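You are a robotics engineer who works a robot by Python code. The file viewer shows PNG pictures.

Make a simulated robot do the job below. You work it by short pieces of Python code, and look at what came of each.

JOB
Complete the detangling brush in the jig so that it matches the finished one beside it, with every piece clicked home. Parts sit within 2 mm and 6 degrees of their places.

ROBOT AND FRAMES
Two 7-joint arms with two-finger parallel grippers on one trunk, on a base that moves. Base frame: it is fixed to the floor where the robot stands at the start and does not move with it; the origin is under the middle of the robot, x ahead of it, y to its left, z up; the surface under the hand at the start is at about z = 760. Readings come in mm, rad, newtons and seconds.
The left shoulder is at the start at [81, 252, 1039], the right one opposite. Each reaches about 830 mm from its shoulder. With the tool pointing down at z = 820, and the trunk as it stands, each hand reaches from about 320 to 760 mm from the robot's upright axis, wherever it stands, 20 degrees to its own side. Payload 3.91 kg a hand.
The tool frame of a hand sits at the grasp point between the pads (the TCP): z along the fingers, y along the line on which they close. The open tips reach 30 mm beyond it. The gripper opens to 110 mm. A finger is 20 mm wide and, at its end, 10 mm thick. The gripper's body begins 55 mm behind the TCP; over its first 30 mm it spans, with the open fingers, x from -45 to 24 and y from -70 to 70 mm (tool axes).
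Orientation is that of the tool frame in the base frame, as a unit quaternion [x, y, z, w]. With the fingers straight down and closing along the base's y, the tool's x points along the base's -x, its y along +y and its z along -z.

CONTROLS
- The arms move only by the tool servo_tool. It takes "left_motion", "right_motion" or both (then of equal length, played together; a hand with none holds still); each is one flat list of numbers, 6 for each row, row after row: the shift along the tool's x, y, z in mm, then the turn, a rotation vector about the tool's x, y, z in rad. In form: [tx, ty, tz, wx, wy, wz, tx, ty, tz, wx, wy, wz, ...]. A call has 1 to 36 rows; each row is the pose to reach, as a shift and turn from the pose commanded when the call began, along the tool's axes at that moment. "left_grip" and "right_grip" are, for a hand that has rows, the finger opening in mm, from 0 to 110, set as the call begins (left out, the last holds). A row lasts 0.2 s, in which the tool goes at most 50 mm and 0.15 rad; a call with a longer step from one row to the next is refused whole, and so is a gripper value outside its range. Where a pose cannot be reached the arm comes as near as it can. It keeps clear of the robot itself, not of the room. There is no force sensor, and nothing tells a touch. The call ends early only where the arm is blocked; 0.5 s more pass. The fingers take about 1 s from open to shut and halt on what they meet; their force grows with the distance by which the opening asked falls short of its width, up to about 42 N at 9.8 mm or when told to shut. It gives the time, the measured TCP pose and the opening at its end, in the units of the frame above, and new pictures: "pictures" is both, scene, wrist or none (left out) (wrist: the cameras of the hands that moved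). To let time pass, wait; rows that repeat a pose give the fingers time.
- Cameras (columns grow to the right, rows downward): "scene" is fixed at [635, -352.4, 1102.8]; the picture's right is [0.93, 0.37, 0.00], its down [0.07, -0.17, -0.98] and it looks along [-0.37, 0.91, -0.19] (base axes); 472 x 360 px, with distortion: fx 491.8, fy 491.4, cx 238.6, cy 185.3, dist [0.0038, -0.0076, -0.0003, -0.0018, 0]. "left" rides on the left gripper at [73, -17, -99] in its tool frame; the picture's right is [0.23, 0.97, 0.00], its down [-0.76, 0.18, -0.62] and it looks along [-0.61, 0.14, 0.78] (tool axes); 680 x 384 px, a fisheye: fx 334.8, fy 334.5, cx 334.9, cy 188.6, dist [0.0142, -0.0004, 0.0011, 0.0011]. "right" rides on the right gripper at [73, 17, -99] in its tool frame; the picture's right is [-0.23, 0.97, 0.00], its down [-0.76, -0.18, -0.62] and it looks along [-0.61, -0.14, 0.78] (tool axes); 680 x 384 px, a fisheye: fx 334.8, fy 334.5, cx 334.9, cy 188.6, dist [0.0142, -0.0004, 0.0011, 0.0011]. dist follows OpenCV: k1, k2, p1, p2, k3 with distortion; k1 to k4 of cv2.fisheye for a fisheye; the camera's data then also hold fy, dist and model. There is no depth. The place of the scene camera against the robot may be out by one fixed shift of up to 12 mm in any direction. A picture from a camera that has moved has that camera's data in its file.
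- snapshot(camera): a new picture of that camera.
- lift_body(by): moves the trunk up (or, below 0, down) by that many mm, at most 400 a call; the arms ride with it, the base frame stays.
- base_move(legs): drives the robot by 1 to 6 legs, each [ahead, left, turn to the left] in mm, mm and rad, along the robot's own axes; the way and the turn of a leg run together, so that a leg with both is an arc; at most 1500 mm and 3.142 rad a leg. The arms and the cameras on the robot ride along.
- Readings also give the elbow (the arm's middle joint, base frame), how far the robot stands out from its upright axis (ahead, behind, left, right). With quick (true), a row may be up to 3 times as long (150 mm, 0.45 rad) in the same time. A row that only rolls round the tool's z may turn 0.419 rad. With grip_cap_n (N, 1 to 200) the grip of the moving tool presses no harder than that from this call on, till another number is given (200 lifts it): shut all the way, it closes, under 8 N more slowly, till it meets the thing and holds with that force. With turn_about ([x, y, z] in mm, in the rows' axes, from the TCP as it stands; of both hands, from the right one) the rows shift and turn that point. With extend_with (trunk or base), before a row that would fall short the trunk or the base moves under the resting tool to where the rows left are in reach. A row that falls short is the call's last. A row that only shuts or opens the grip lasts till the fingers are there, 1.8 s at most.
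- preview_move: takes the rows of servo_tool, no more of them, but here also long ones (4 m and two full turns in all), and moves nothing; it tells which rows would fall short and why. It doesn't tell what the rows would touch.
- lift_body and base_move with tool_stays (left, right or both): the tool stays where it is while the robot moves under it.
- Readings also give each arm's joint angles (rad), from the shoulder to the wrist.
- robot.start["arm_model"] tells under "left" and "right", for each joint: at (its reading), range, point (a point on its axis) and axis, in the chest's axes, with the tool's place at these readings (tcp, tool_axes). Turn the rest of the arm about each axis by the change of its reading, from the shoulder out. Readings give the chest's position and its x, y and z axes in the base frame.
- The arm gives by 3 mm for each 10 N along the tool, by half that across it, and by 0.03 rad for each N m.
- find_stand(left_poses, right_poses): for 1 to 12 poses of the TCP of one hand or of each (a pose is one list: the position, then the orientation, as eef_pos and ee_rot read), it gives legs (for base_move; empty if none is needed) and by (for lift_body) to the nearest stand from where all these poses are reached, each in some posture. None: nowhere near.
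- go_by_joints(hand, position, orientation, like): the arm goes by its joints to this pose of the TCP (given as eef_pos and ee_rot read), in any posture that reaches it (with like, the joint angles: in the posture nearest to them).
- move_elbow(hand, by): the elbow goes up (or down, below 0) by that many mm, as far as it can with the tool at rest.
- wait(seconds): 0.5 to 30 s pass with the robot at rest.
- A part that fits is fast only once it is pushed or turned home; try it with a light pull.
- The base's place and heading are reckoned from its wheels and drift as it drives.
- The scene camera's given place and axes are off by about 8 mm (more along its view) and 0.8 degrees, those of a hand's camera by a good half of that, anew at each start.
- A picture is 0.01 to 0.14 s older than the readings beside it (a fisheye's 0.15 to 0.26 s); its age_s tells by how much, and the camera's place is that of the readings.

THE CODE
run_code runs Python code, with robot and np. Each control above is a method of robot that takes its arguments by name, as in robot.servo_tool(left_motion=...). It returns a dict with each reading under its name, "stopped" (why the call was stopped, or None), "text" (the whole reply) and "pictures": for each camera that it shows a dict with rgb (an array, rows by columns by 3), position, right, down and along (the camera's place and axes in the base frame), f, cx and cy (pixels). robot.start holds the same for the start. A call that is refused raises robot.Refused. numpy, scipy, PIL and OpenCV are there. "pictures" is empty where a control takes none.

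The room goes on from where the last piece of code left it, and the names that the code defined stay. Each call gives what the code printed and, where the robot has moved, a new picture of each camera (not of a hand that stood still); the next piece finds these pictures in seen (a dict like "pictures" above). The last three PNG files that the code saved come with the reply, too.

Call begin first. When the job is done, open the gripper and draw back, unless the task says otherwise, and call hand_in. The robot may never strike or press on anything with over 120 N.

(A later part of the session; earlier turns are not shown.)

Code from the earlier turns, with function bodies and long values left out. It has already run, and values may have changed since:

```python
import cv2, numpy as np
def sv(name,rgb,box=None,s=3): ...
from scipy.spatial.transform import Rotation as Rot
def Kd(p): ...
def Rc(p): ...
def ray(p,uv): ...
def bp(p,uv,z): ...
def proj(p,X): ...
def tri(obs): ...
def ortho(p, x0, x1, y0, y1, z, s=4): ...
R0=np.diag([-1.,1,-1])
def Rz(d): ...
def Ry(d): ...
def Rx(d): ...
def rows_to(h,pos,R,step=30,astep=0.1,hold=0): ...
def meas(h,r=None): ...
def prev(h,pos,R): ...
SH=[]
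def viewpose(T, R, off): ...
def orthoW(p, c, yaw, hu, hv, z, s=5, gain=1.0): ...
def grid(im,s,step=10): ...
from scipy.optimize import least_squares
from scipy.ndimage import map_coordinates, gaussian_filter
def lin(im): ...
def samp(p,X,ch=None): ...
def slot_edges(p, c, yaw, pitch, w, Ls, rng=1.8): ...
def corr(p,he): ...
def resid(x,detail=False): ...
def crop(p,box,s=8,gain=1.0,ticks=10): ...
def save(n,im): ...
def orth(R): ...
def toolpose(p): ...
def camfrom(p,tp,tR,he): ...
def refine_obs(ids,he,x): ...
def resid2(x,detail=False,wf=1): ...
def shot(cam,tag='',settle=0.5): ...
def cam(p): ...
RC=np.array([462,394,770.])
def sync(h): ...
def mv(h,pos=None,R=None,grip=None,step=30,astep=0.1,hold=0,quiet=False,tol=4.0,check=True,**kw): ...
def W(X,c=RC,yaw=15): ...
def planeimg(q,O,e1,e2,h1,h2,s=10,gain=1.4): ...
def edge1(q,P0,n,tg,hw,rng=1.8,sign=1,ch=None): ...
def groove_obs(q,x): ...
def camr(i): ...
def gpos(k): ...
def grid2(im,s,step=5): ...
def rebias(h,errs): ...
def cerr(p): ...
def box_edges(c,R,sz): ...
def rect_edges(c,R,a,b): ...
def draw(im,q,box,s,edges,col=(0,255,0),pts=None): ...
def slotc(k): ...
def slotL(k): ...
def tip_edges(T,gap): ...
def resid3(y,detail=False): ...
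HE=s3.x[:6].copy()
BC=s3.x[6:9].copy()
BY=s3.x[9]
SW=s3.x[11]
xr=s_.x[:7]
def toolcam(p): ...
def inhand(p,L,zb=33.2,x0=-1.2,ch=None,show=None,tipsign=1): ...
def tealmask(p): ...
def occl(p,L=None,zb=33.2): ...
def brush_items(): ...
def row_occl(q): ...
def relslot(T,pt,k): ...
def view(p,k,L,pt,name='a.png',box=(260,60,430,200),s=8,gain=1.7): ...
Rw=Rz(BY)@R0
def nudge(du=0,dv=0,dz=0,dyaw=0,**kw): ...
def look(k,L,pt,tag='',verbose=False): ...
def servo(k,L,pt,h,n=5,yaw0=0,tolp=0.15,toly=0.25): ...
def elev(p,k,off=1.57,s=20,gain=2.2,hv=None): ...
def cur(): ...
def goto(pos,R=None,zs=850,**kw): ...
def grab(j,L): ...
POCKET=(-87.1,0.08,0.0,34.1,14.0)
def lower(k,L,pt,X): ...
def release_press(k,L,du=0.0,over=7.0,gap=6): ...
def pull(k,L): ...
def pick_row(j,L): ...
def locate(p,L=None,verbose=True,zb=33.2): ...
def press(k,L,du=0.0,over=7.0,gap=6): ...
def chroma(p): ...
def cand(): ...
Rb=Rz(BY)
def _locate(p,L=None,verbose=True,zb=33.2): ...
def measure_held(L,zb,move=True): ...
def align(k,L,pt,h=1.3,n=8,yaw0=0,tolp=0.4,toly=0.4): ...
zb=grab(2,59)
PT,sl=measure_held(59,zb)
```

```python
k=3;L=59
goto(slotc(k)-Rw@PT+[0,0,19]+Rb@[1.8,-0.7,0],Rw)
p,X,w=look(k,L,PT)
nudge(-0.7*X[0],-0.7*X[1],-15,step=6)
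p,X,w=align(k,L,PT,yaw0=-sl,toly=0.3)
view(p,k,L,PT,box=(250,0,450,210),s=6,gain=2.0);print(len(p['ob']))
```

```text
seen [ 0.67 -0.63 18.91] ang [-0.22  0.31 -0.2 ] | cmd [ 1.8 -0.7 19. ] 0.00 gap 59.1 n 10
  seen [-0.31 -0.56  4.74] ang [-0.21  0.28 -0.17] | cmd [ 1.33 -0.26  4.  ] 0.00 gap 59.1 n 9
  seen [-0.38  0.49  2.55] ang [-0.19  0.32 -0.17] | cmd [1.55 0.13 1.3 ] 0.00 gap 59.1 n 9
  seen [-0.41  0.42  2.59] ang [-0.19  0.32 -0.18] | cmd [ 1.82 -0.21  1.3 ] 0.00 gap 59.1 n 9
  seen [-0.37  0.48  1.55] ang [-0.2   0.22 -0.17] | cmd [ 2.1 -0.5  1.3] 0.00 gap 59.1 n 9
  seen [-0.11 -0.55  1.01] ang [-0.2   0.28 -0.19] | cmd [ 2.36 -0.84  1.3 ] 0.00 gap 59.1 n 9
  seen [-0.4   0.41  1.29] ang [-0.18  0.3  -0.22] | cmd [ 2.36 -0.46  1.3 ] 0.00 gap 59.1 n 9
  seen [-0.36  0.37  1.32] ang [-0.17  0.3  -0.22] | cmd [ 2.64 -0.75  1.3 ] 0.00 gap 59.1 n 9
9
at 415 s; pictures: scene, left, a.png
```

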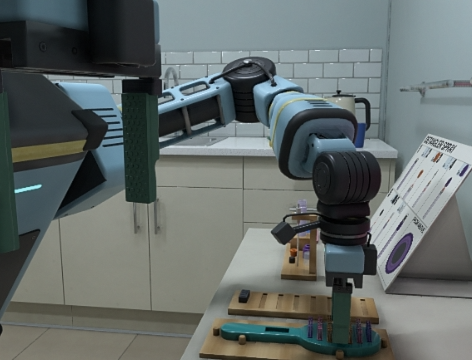

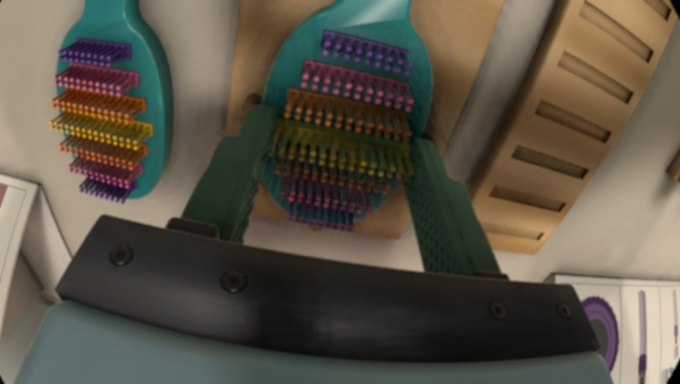

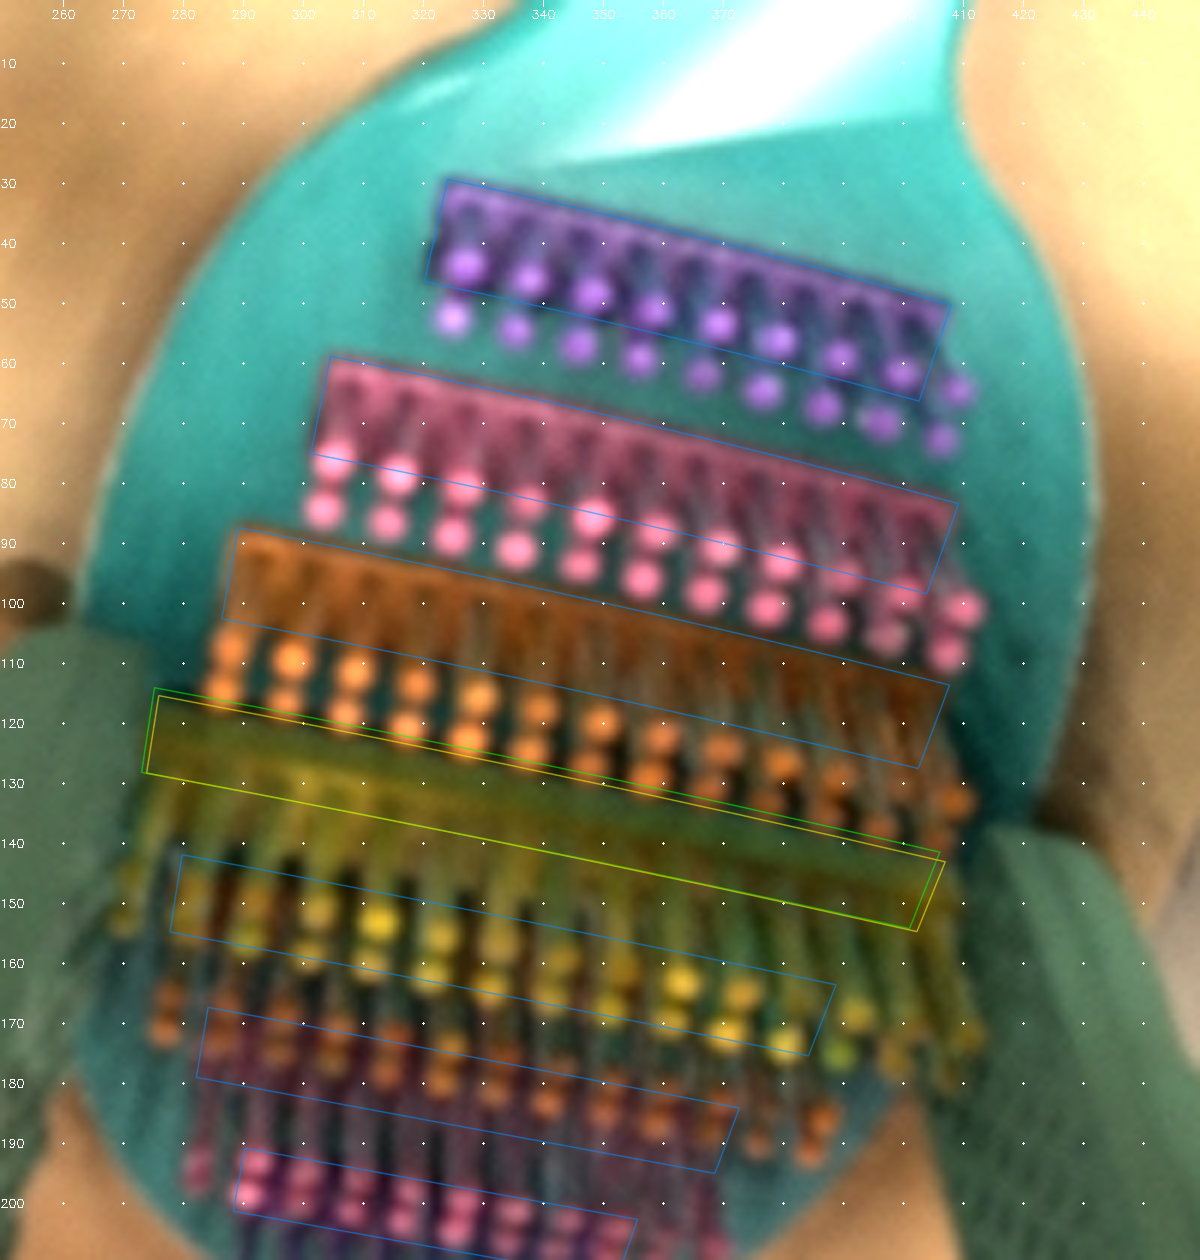

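```python
p,X,ok=lower(k,L,PT,X)
view(p,k,L,PT,'b.png',box=(255,80,425,200),s=7,gain=2.2)
if ok:
    mv('left',grip=L+8,hold=3,quiet=True)
    p0,X,w=look(k,L,PT)
    view(p0,k,L,None,box=(255,80,425,200),s=7,gain=2.2)
```

```text
seen [ 0.74 -0.51  0.45] ang [-0.25  0.21 -0.19] | cmd [ 2.64 -0.75 -0.2 ] 0.00 gap 59.1 n 9
  seen [ 0.45 -0.53 -1.52] ang [-0.23  0.33 -0.26] | cmd [ 2.64 -0.75 -1.7 ] 0.00 gap 59.1 n 9
  seen [ 0.29  0.12 -3.07] ang [-0.24  0.45 -0.19] | cmd [ 2.64 -0.75 -3.2 ] 0.00 gap 59.1 n 9
  seen [ 0.58  0.01 -3.01] ang [-0.24  0.45 -0.2 ] | cmd [ 2.64 -0.75 -3.2 ] 0.00 gap 66.9 n 9
at 420 s; pictures: scene, left, b.png, a.png
```

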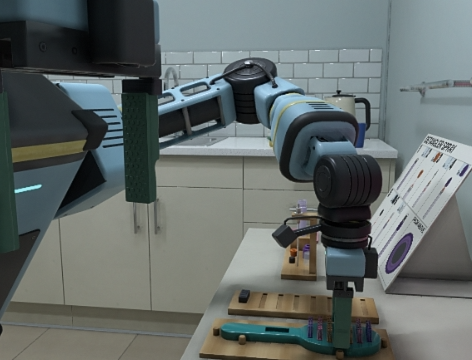

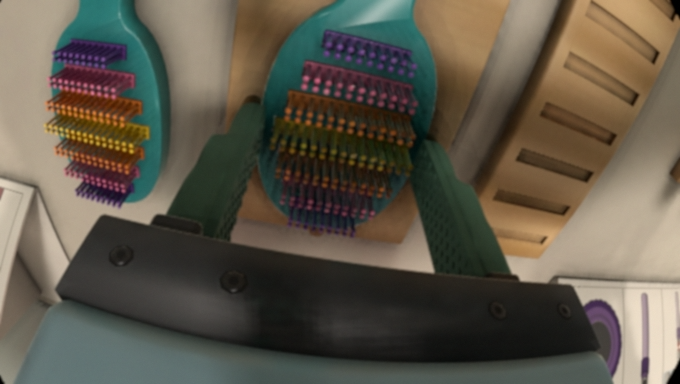

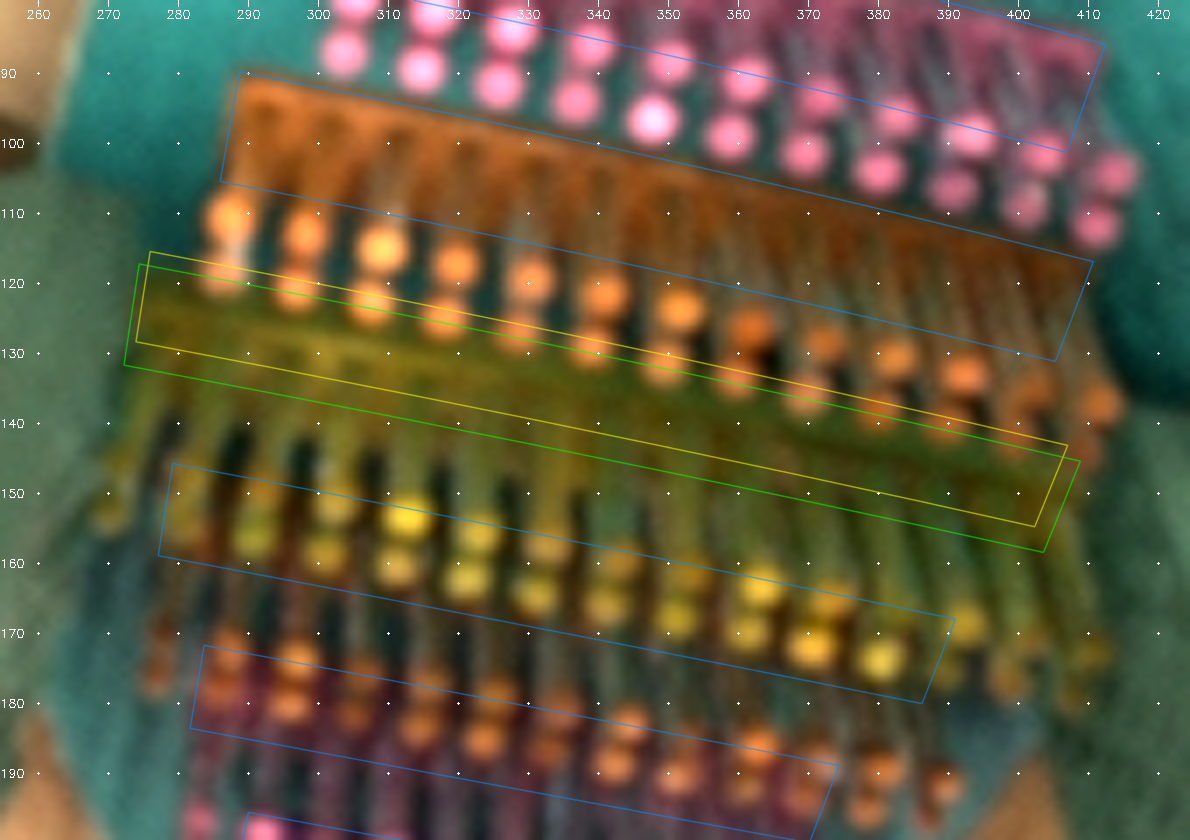

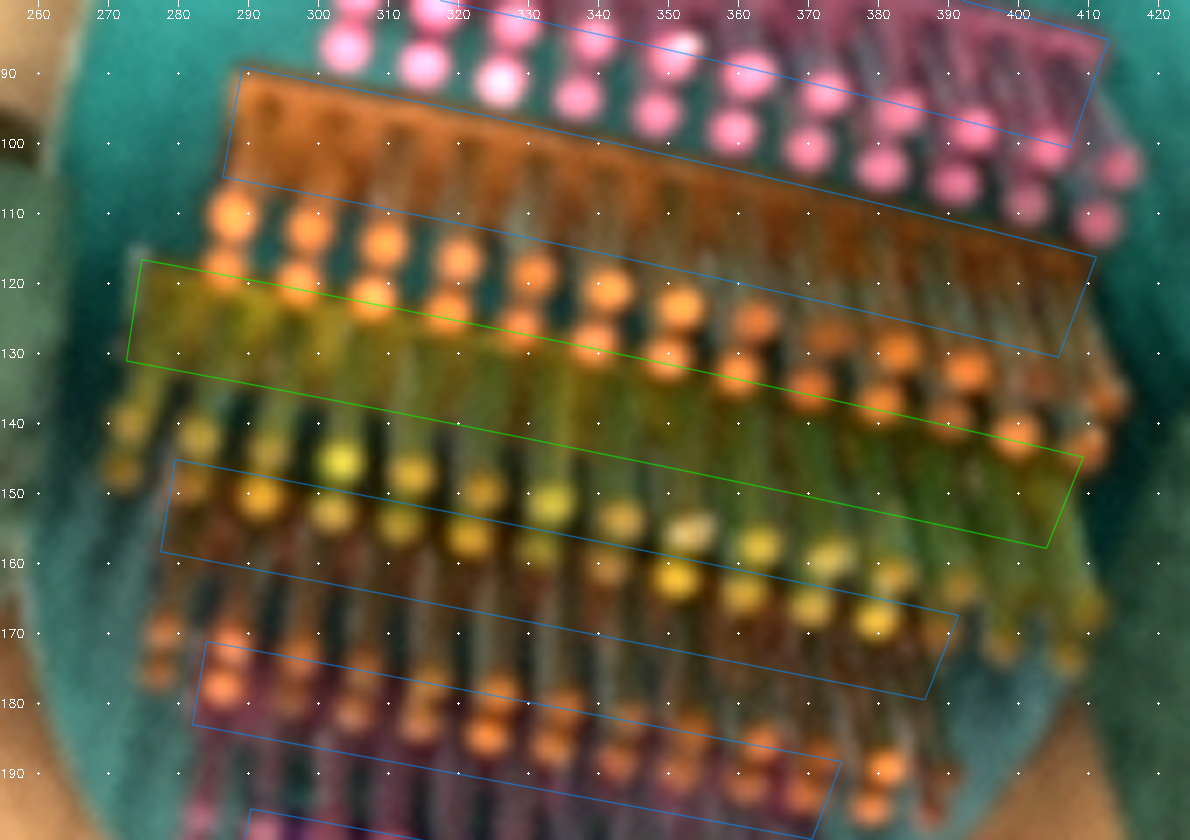

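```python
press(3,59,du=-0.1)
pull(3,59)
```

```text
seen [ 2.24 -1.13 21.16] ang [-0.29  0.44 -0.2 ] | cmd [ 3.69 -0.55 21.  ] 0.00 gap 66.9 n 9
  seen [-0.71  0.01 19.06] ang [-0.28  0.51 -0.23] | cmd [ 1.36  0.59 19.  ] 0.00 gap 66.9 n 9
  seen [-0.65  0.58 15.95] ang [-0.29  0.45 -0.25] | cmd [ 1.36  0.59 14.7 ] 0.00 gap 7.6 n 9
  seen [-0.66  0.62 15.97] ang [-0.36  0.33 -0.25] | cmd [ 1.36  0.59 12.2 ] 0.00 gap 7.6 n 9
  seen [-0.73  0.49 16.04] ang [-0.3  0.2 -0.3] | cmd [1.36 0.59 9.2 ] 0.00 gap 7.7 n 9
  seen [-0.7   0.78 22.67] ang [-0.19  0.44 -0.18] | cmd [ 1.36  0.59 23.  ] 0.00 gap 67.8 n 9
  seen [ 0.03 -0.54  1.95] ang [-0.14  0.51 -0.25] | cmd [ 2.05 -0.2   2.33] 0.00 gap 67.8 n 9
  seen [ 0.08 -0.19  1.98] ang [-0.13  0.5  -0.23] | cmd [ 2.05 -0.2   2.33] 0.00 gap 57.5 n 9
locate n 5 4 rms 0.17 d [-0.76 -0.69 -1.07 -0.   -0.01  0.03]
  seen [-0.2  -0.36  3.53] ang [-0.18  0.42 -0.2 ] | cmd [ 2.05 -0.2   5.33] 0.00 gap 57.5 n 9
  seen [ 0.26 -0.13  2.09] ang [-0.1   0.07 -0.28] | cmd [ 2.05 -0.2   2.33] 0.00 gap 68.6 n 9
at 442 s; pictures: scene, left, b.png, c.png
```

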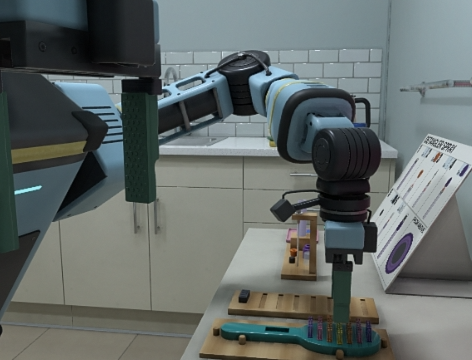

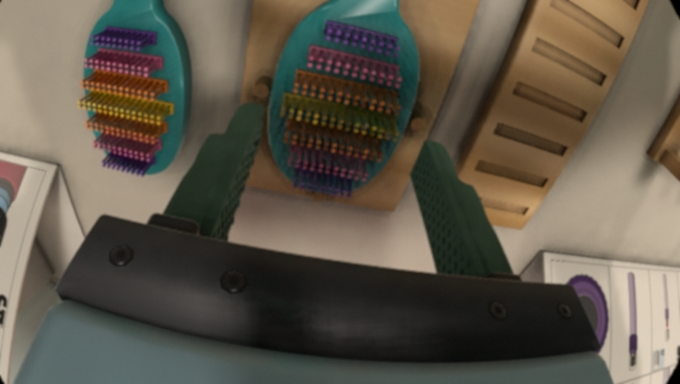

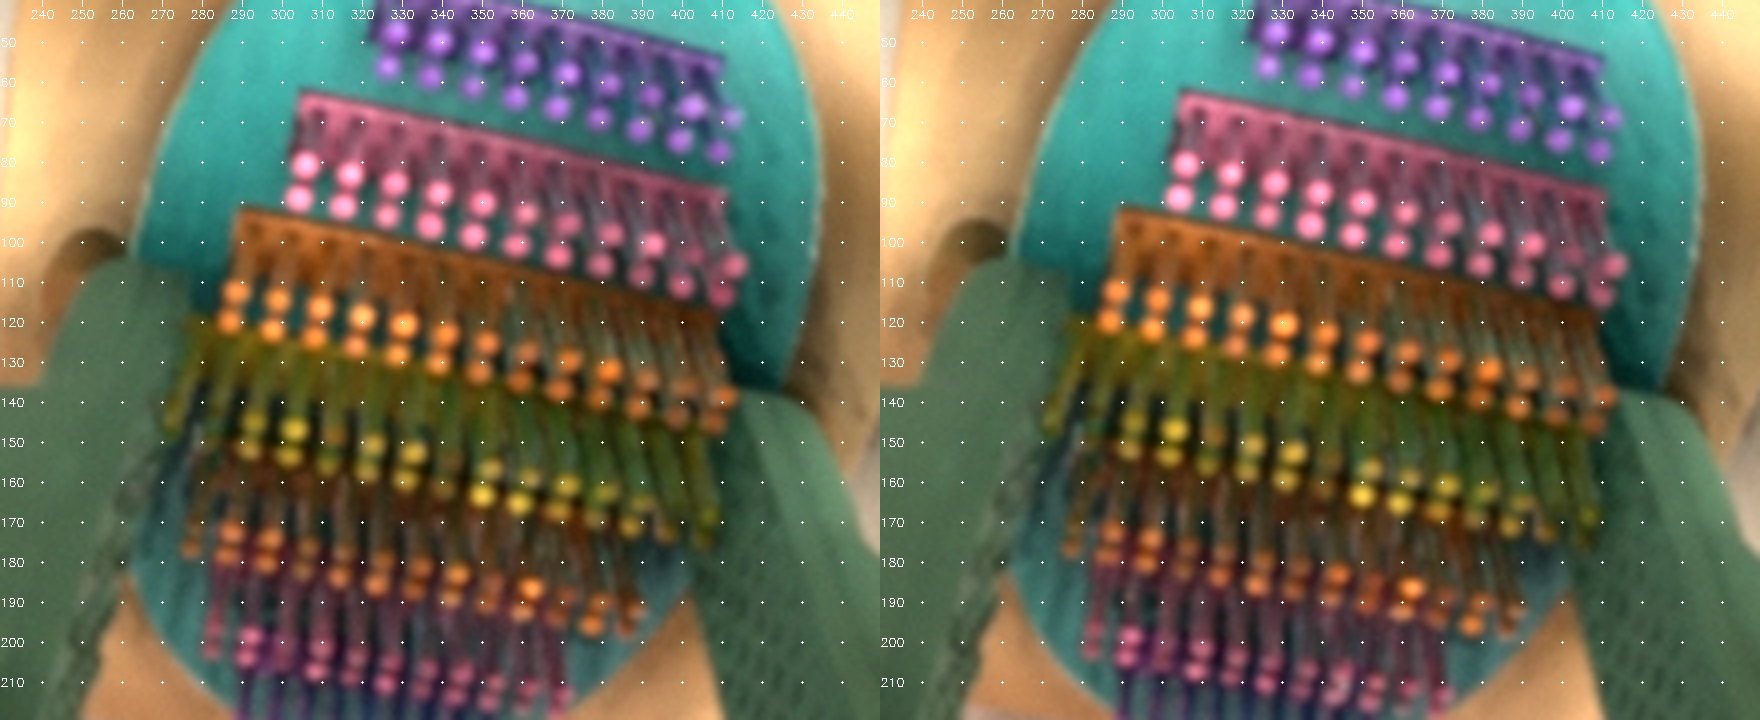

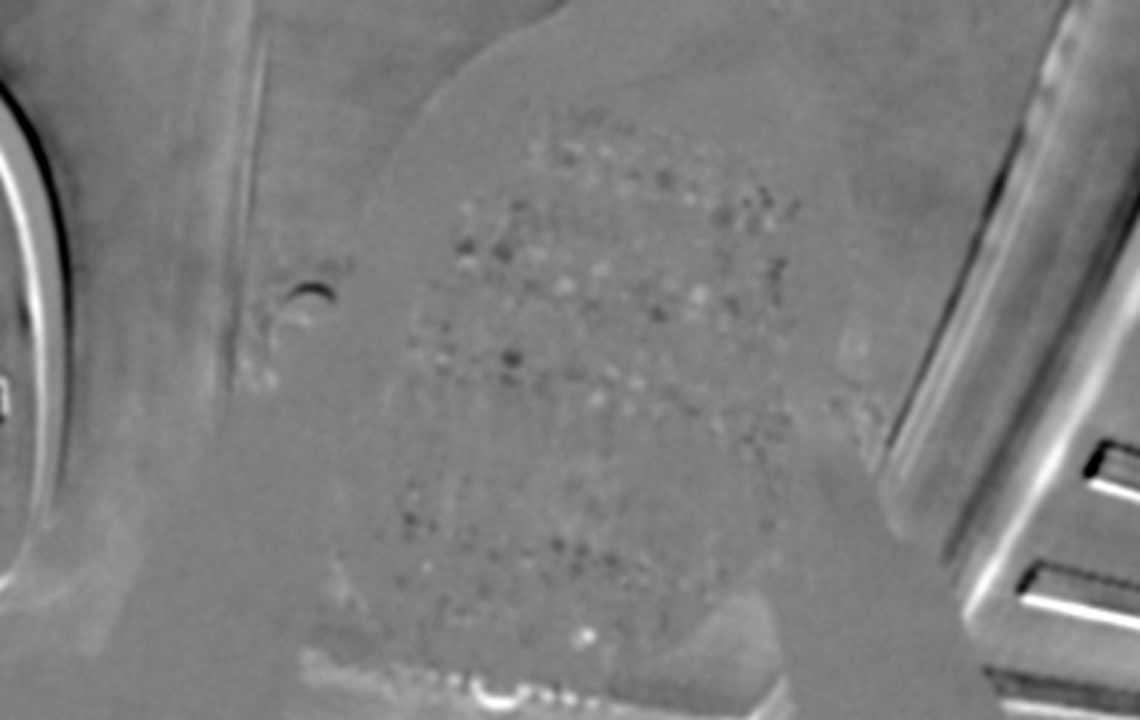

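```python
padc=np.array([*(RC[:2]+(Rz(15)@[-121.0,1.7,0])[:2]),779.5])
mv('left',cur()+[0,0,10],grip=80,quiet=True)
goto(padc+Rb@[30,0,0]+[0,0,45],Rw);pA=shot('left','pad rack')
goto(padc+Rb@[0,0,0]+[0,0,45],Rw);pA2=shot('left','pad rack')
# model pad
q=cam(SH[7]);mp=bp(q,[(180+718/5,598/5)],780)[0];print(mp)
goto(np.array([mp[0],mp[1],825])+Rb@[28,0,0],Rw);pB=shot('left','pad model')
goto(np.array([mp[0],mp[1],825])+Rb@[0,0,0],Rw);pB2=shot('left','pad model')
def enh(im):
    g=im.astype(float);c=g[im.shape[0]//2-40:im.shape[0]//2+40,im.shape[1]//2-100:im.shape[1]//2+100].mean()
    return np.clip((g-c)*4+128,0,255).astype(np.uint8)
ims=[enh(planeimg(cam(p),padc,Rb[:,1],-Rb[:,0],25,13,16,1)) for p in(pA,pA2)]
ims2=[enh(planeimg(cam(p),[mp[0],mp[1],778],Rb[:,0],Rb[:,1],25,13,16,1)) for p in(pB,pB2)]
save('a.png',np.vstack([np.hstack([grid2(i,16) for i in ims]),np.hstack([grid2(i,16) for i in ims2])]))
```

```text
[483.49 147.74 780.  ]
at 456 s; pictures: scene, left, a.png
```

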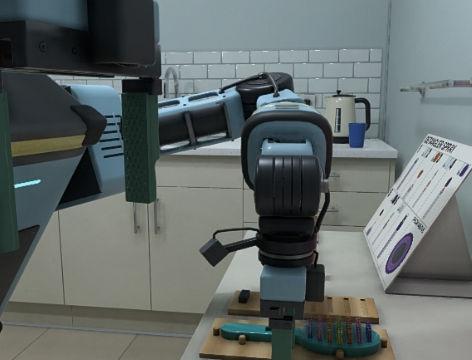

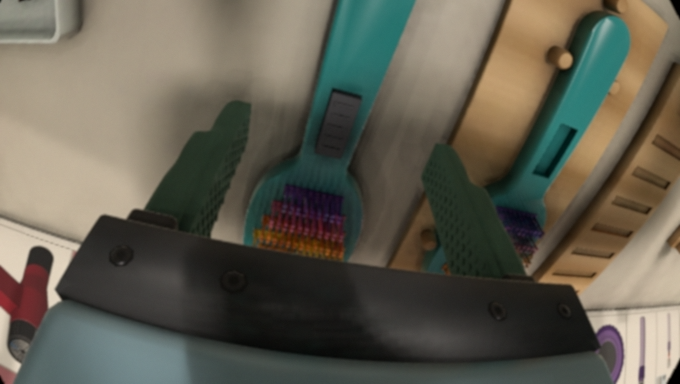

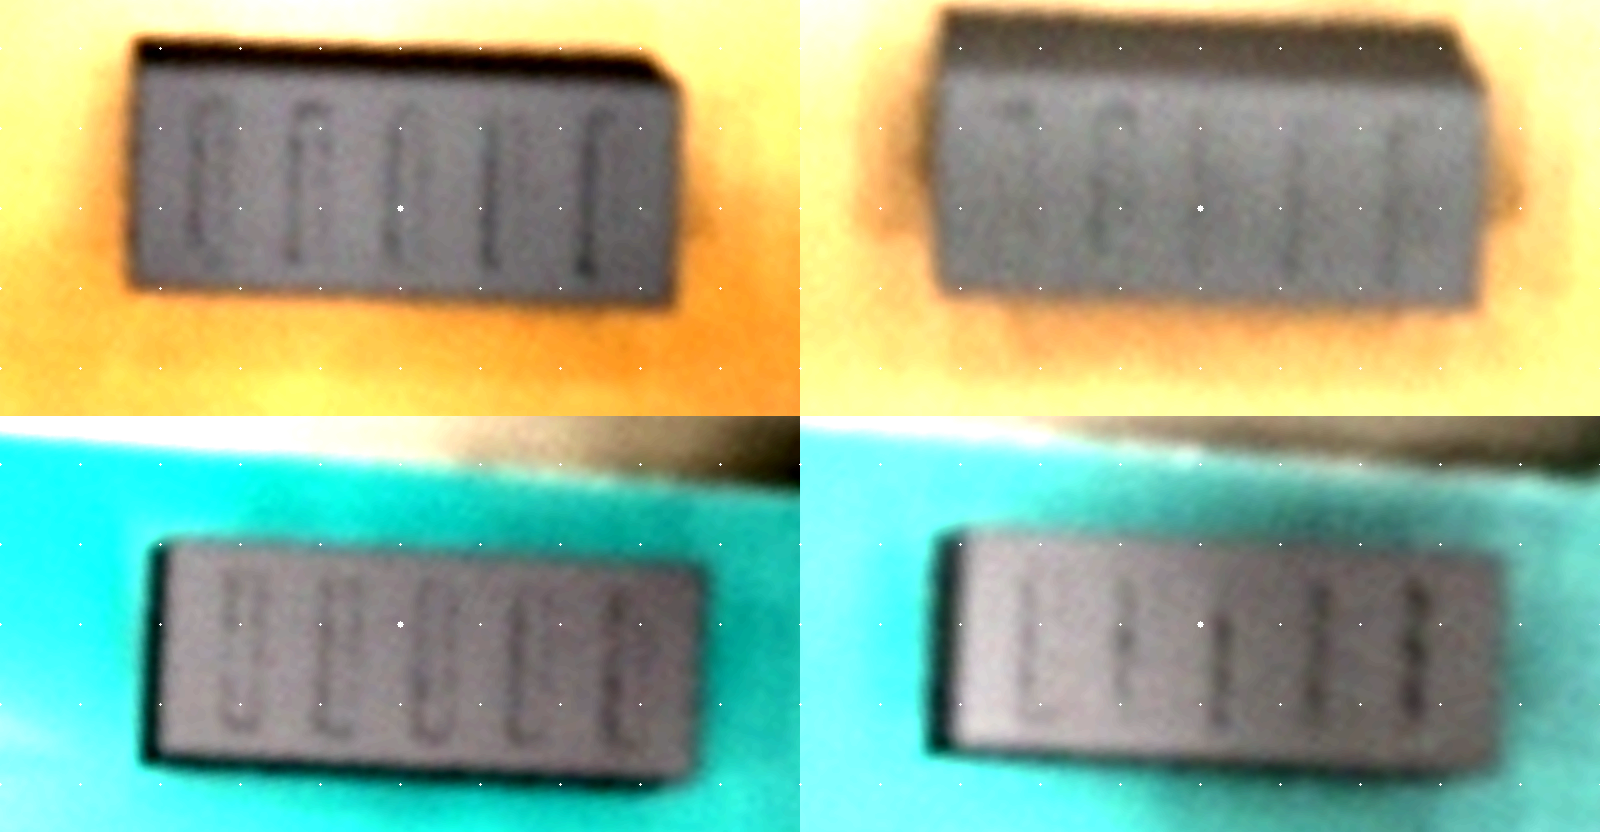

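```python
PK=BC+Rb@np.array(POCKET[:3]);Rp=Rz(BY-90)@R0
goto(PK+[0,0,75],Rw)
mv('left',PK+[0,0,75],Rp)
REFP=[]
for d in[(0,0,44),(0,0,37),(0,-3,35),(2,3,34)]:
    mv('left',PK+Rb@np.array(d,float),Rp,grip=62,quiet=True,step=12);p=shot('left','pocket ref');locate(p);REFP.append(p)
q=camfrom(p,*p['TL'],HE);box=np.array((130,40,560,230));im=crop(p,box,4,1.5)
draw(im,q,box,4,rect_edges(PK,Rb,34.1,14));draw(im,q,box,4,rect_edges(slotc(0),Rb,SW,slotL(0)));save('a.png',im)
```

```text
left at [436.  258.5 858.1] err [-1.12 -0.22  0.2 ] rot err [ 0.05  0.25 -0.24] gap 79.7 stopped None
locate n 7 10 rms 0.14 d [-0.59 -0.36  0.53 -0.    0.01  0.6 ]
locate n 7 10 rms 0.12 d [ 0.25 -0.81  1.24 -0.    0.    0.56]
locate n 7 10 rms 0.14 d [-0.08 -0.71  0.33 -0.    0.01  0.57]
locate n 6 10 rms 0.13 d [ 0.79 -0.49  0.62 -0.    0.    0.61]
at 468 s; pictures: scene, left, a.png
```

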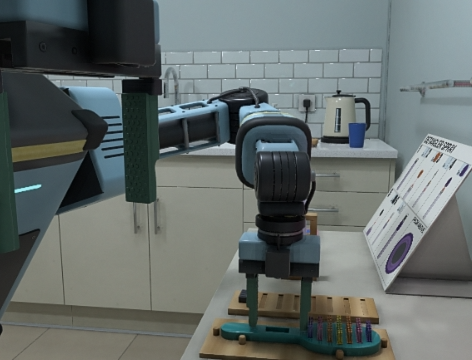

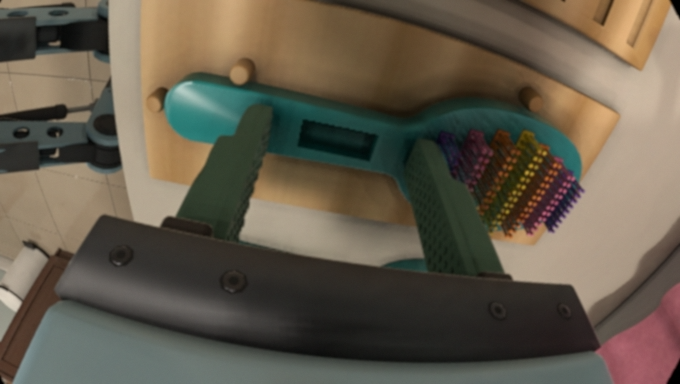

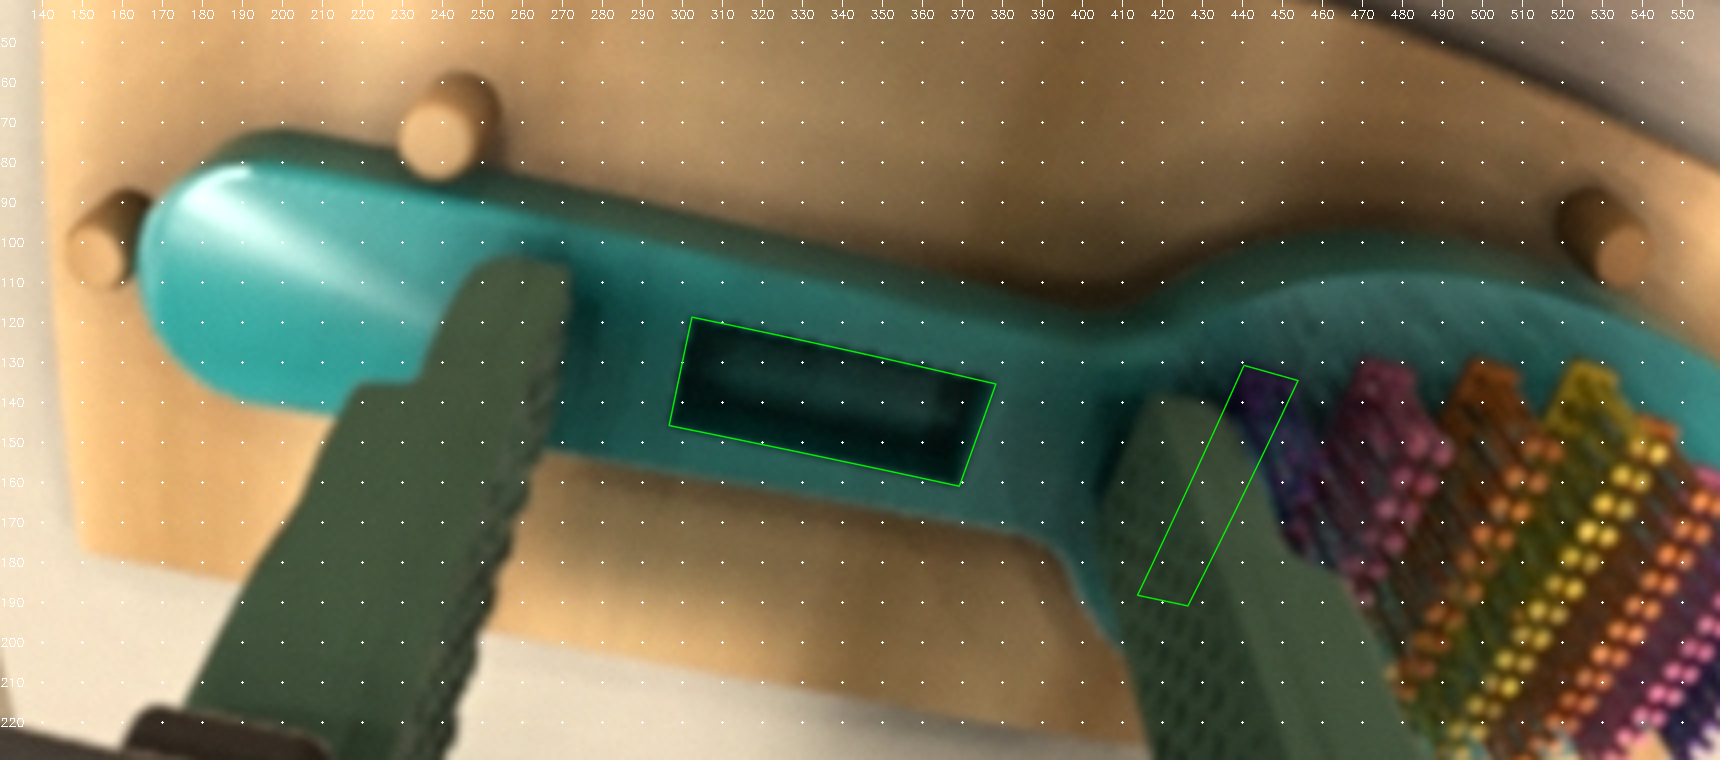

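```python
nudge(-3,0,0);nudge(0,0,40,step=15)
ref=REFP[2];q=camfrom(ref,*ref['TL'],HE)
ch=gaussian_filter(chroma(ref),0.8);gy,gx=np.gradient(ch);gm=np.hypot(gx,gy)
oc=occl(ref);LM=[]
pts=[]
m=(gm>3.0)&~oc&~row_occl(q);m[:45]=0;m[:,:140]=0;m[:,600:]=0
ys,xs=np.nonzero(m);order=np.argsort(-gm[ys,xs])
for j in order:
    x,y=xs[j],ys[j]
    if any((x-a)**2+(y-b)**2<64 for a,b in pts): continue
    d=-np.array([gx[y,x],gy[y,x]])/gm[y,x]
    X=(bp(q,[(x,y)],BC[2]-1)[0]-BC)@Rb
    near=d[1]>0.3 if False else d[1]<-0.5
    z=-13 if near else -1
    X=(bp(q,[(x,y)],BC[2]+z)[0]-BC)@Rb
    t=(bp(q,[(x-d[1],y+d[0])],BC[2]+z)[0]-BC)@Rb-X;t/=np.linalg.norm(t);n=np.array([t[1],-t[0],0])
    X2=(bp(q,[(x+d[0],y+d[1])],BC[2]+z)[0]-BC)@Rb-X
    if n@X2<0:n=-n
    pts.append((x,y))
    if X[0]>-47 and abs(X[1])<32 and not near: continue
    if near: continue
    off=[]
    for p in REFP:
        qq=camfrom(p,*p['TL'],HE);uv=np.round(proj(qq,BC+Rb@X)[0]).astype(int)
        if occl(p)[uv[1],uv[0]]: continue
        e=edge1(qq,BC+Rb@X,Rb@n,Rb@t,1.5,1.5,-1,chroma(p))
        if e is not None: off.append(((e[0]-BC)@Rb-X)@n)
    if len(off)>=2 and np.std(off)<0.15: LM.append((X+n*np.mean(off[1:]),n))
print(len(LM))
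box=np.array((130,40,600,230));im=crop(ref,box,4,1.5)
draw(im,q,box,4,[(BC+Rb@X,BC+Rb@(X+2*n)) for X,n in LM],(255,0,0));save('a.png',im)
```

```text
37
at 469 s; pictures: scene, left, a.png
```

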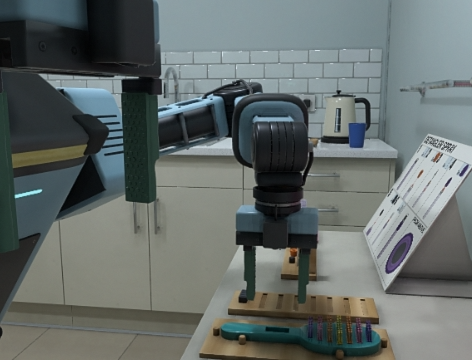

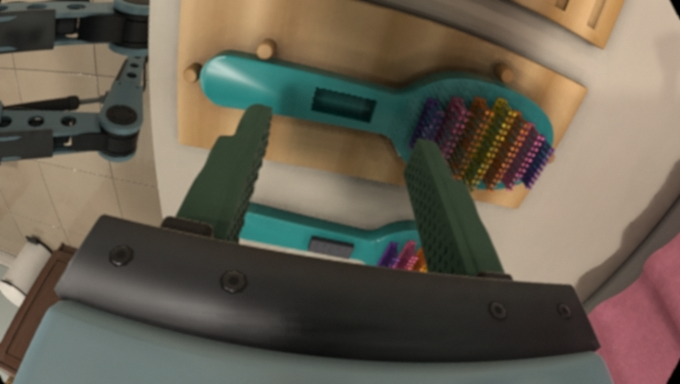

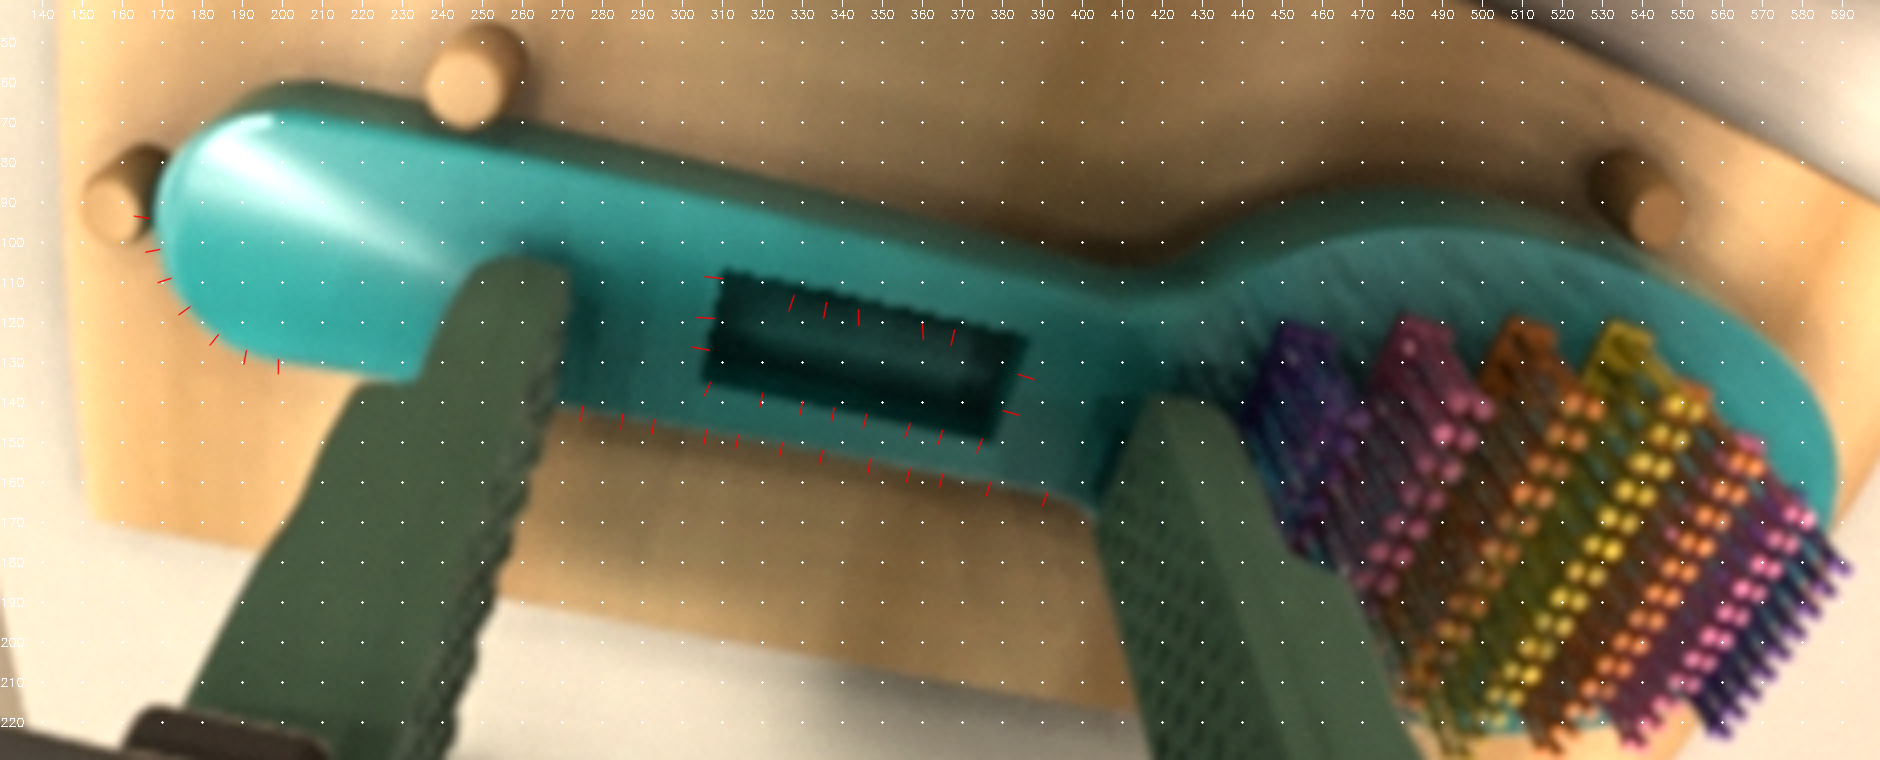

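```python
def chan(p,c):
    if c=='chr': return chroma(p)
    if 'lb' not in p: p['lb']=(60*np.log(p['rgb'][:,:,2].astype(float)+10))
    return p['lb']
LM=[];pts=[]
for c,thr in(('chr',3.0),('lb',3.0)):
    ch=gaussian_filter(chan(ref,c),0.8);gy,gx=np.gradient(ch);gm=np.hypot(gx,gy)
    m=(gm>thr)&~occl(ref);m[:55]=0;m[:,:160]=0;m[:,600:]=0
    ys,xs=np.nonzero(m);order=np.argsort(-gm[ys,xs])
    for j in order:
        x,y=xs[j],ys[j]
        if any((x-a)**2+(y-b)**2<100 for a,b in pts): continue
        d=-np.array([gx[y,x],gy[y,x]])/gm[y,x];z=-0.7
        X=(bp(q,[(x,y)],BC[2]+z)[0]-BC)@Rb
        t=(bp(q,[(x-d[1],y+d[0])],BC[2]+z)[0]-BC)@Rb-X;t/=np.linalg.norm(t);n=np.array([t[1],-t[0],0])
        X2=(bp(q,[(x+d[0],y+d[1])],BC[2]+z)[0]-BC)@Rb-X
        if n@X2<0:n=-n
        xi,yi=int(round(x-3*d[0])),int(round(y-3*d[1]))
        if chroma(ref)[yi,xi]<15: continue   # inner side must be teal top
        if abs(X[0]-POCKET[0])<20 and abs(X[1])<9.5: continue
        if c=='chr' and d[1]<-0.5: continue
        if c=='lb' and d[1]>-0.3: continue
        if row_occl(q)[y,x] and not (c=='chr' and d[1]>0.6): continue
        pts.append((x,y));off=[]
        for p in REFP:
            qq=camfrom(p,*p['TL'],HE);uv=np.round(proj(qq,BC+Rb@X)[0]).astype(int)
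            if occl(p)[uv[1],uv[0]]: continue
            e=edge1(qq,BC+Rb@X,Rb@n,Rb@t,1.5,1.5,-1,chan(p,c))
            if e is not None: off.append(((e[0]-BC)@Rb-X)@n)
        if len(off)>=3 and np.std(off)<0.15: LM.append((X+n*np.mean(off[1:]),n,c))
print(len(LM))
def locate2(p,verbose=True):
    tp,tR=p['T'];d=np.array([0,0,0,0,0,0.55]);oc=occl(p)
    qt=toolcam(p);m=np.zeros(oc.shape,np.uint8)
    cv2.fillConvexPoly(m,cv2.convexHull(np.round(proj(qt,[[x,y,z] for x in(-10,10) for y in(-18,18) for z in(24,36)])).astype(np.int32)),1);oc=oc|(m>0)
    def mk(d): return camfrom(p,tp+d[:3],Rot.from_rotvec(np.radians(d[3:])).as_matrix()@tR,HE)
    for rng in(2.2,1.0):
        q=mk(d);ob=[]
        for P,n,c in LM:
            t=np.array([-n[1],n[0],0]);ij=np.round(proj(q,[BC+Rb@(P+a*n+b*t) for a in(-1.5,1.5) for b in(-1.5,1.5)])).astype(int)
            if oc[ij[:,1],ij[:,0]].any(): continue
            e=edge1(q,BC+Rb@P,Rb@n,Rb@t,1.5,rng,-1,chan(p,c))
            if e is not None: ob.append((proj(q,e[0])[0],P,n))
        uv,P,N=[np.array([o[j] for o in ob]) for j in range(3)]
        def f(d):
            q=mk(d);dd=ray(q,uv);o=q['position'];X=o+dd*((BC[2]+P[:,2]-o[2])/dd[:,2])[:,None]
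            return np.r_[(((X-BC)@Rb-P)*N).sum(1)/0.2,(d-[0,0,0,0,0,0.55])/[1.5,1.5,.5,.07,.07,.3]]
        so=least_squares(f,d,loss='soft_l1');d=so.x
    T=(tp+d[:3],Rot.from_rotvec(np.radians(d[3:])).as_matrix()@tR)
    if verbose: print('loc2 n',len(uv),'rms %.2f'%(so.fun[:-6]*0.2).std(),d)
    return T
for p in REFP:
    T=locate2(p);print('   diff',(T[0]-p['TL'][0])@Rb)
im=crop(ref,box,4,1.5)
draw(im,q,box,4,[(BC+Rb@X,BC+Rb@(X+2*n)) for X,n,c in LM],(255,0,0));save('a.png',im)
```

```text
66
loc2 n 57 rms 0.08 [-0.66 -0.39  0.47 -0.   -0.02  0.59]
   diff [-0.08 -0.02 -0.06]
loc2 n 59 rms 0.05 [ 0.25 -0.83  1.22 -0.   -0.    0.53]
   diff [-0.   -0.01 -0.02]
loc2 n 58 rms 0.05 [-0.11 -0.66  0.34  0.   -0.01  0.57]
   diff [-0.02  0.06  0.01]
loc2 n 50 rms 0.07 [ 0.81 -0.56  0.57  0.    0.01  0.64]
   diff [-0.   -0.07 -0.04]
at 469 s; pictures: a.png
```

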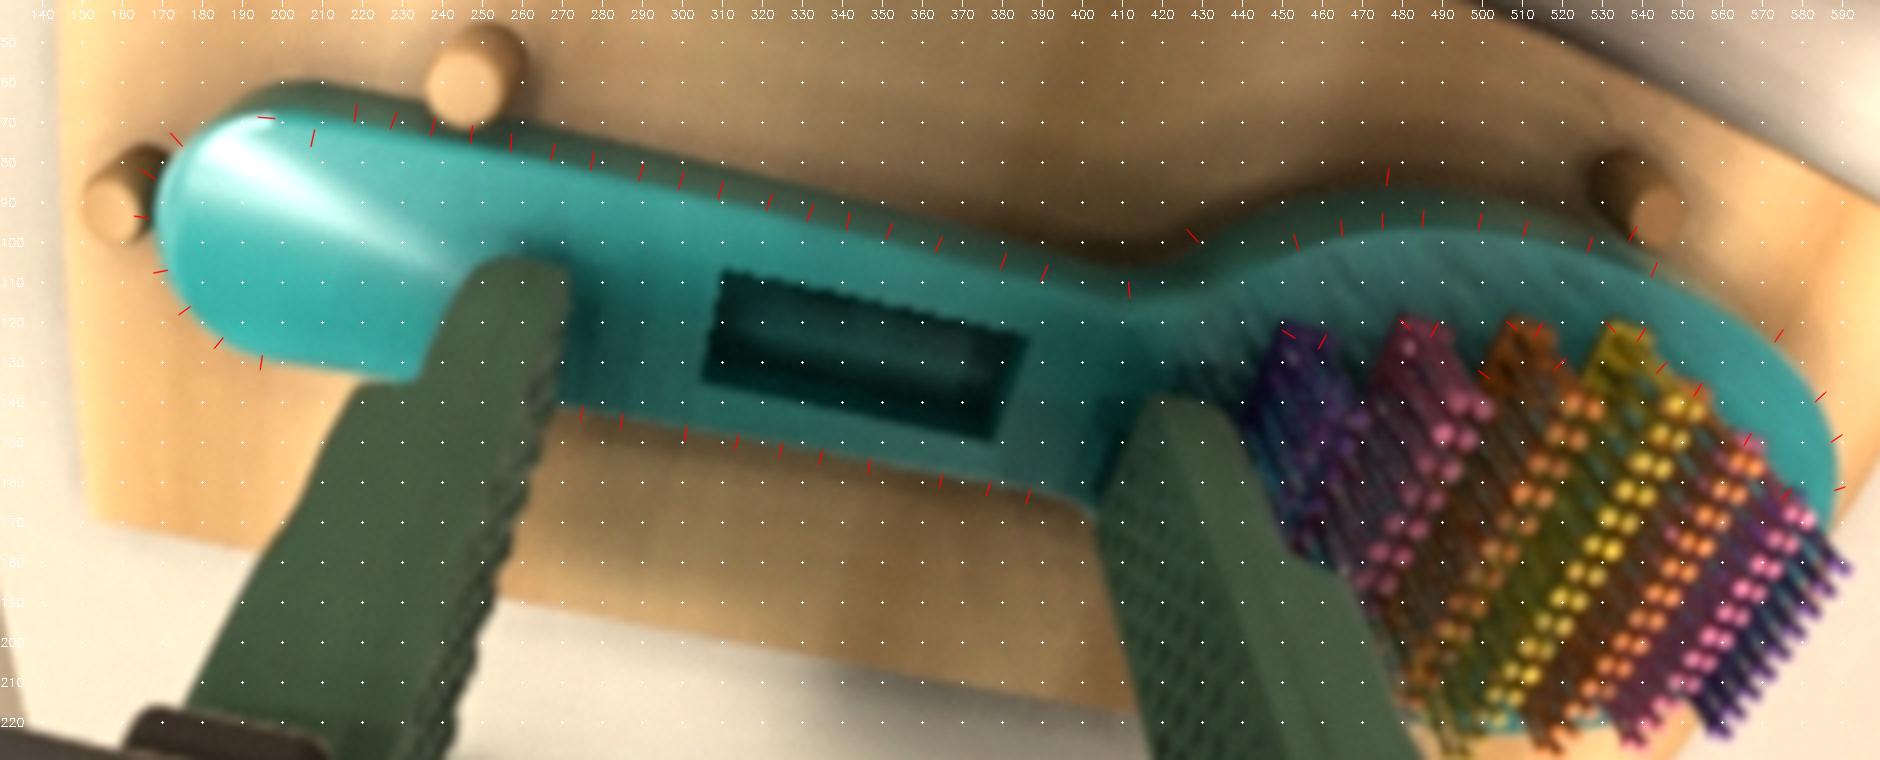

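```python
pc=padc+Rb@[-1.15,0.3,0];pc[2]=xr[2];Rpad=Rz(BY-2.3)@R0
mv('left',[cur()[0],cur()[1],865],Rw,grip=46)
goto(pc+[0,0,45],Rpad)
p=shot('left','pad pre');e=(p['T'][0]-pc)@Rb;print(e)
nudge(-0.5*e[0],-0.5*e[1],-10.7,step=5)
p=shot('left','pad pre');e=(p['T'][0]-pc)@Rb;print(e)
q=cam(p);box=np.array((260,90,420,200));im=crop(p,box,8,1.8)
draw(im,q,box,8,box_edges(pc+[0,0,4.4],Rz(BY-2.3),np.array([13.5,33.6,8.8])));save('a.png',im)
```

```text
left at [434.3 262.6 864.5] err [-1.11  1.22 -0.5 ] rot err [-0.27  0.31  0.04] gap 45.9 stopped None
[-1.    0.31 45.21]
[-0.34 -0.07 34.24]
at 477 s; pictures: scene, left, a.png
```

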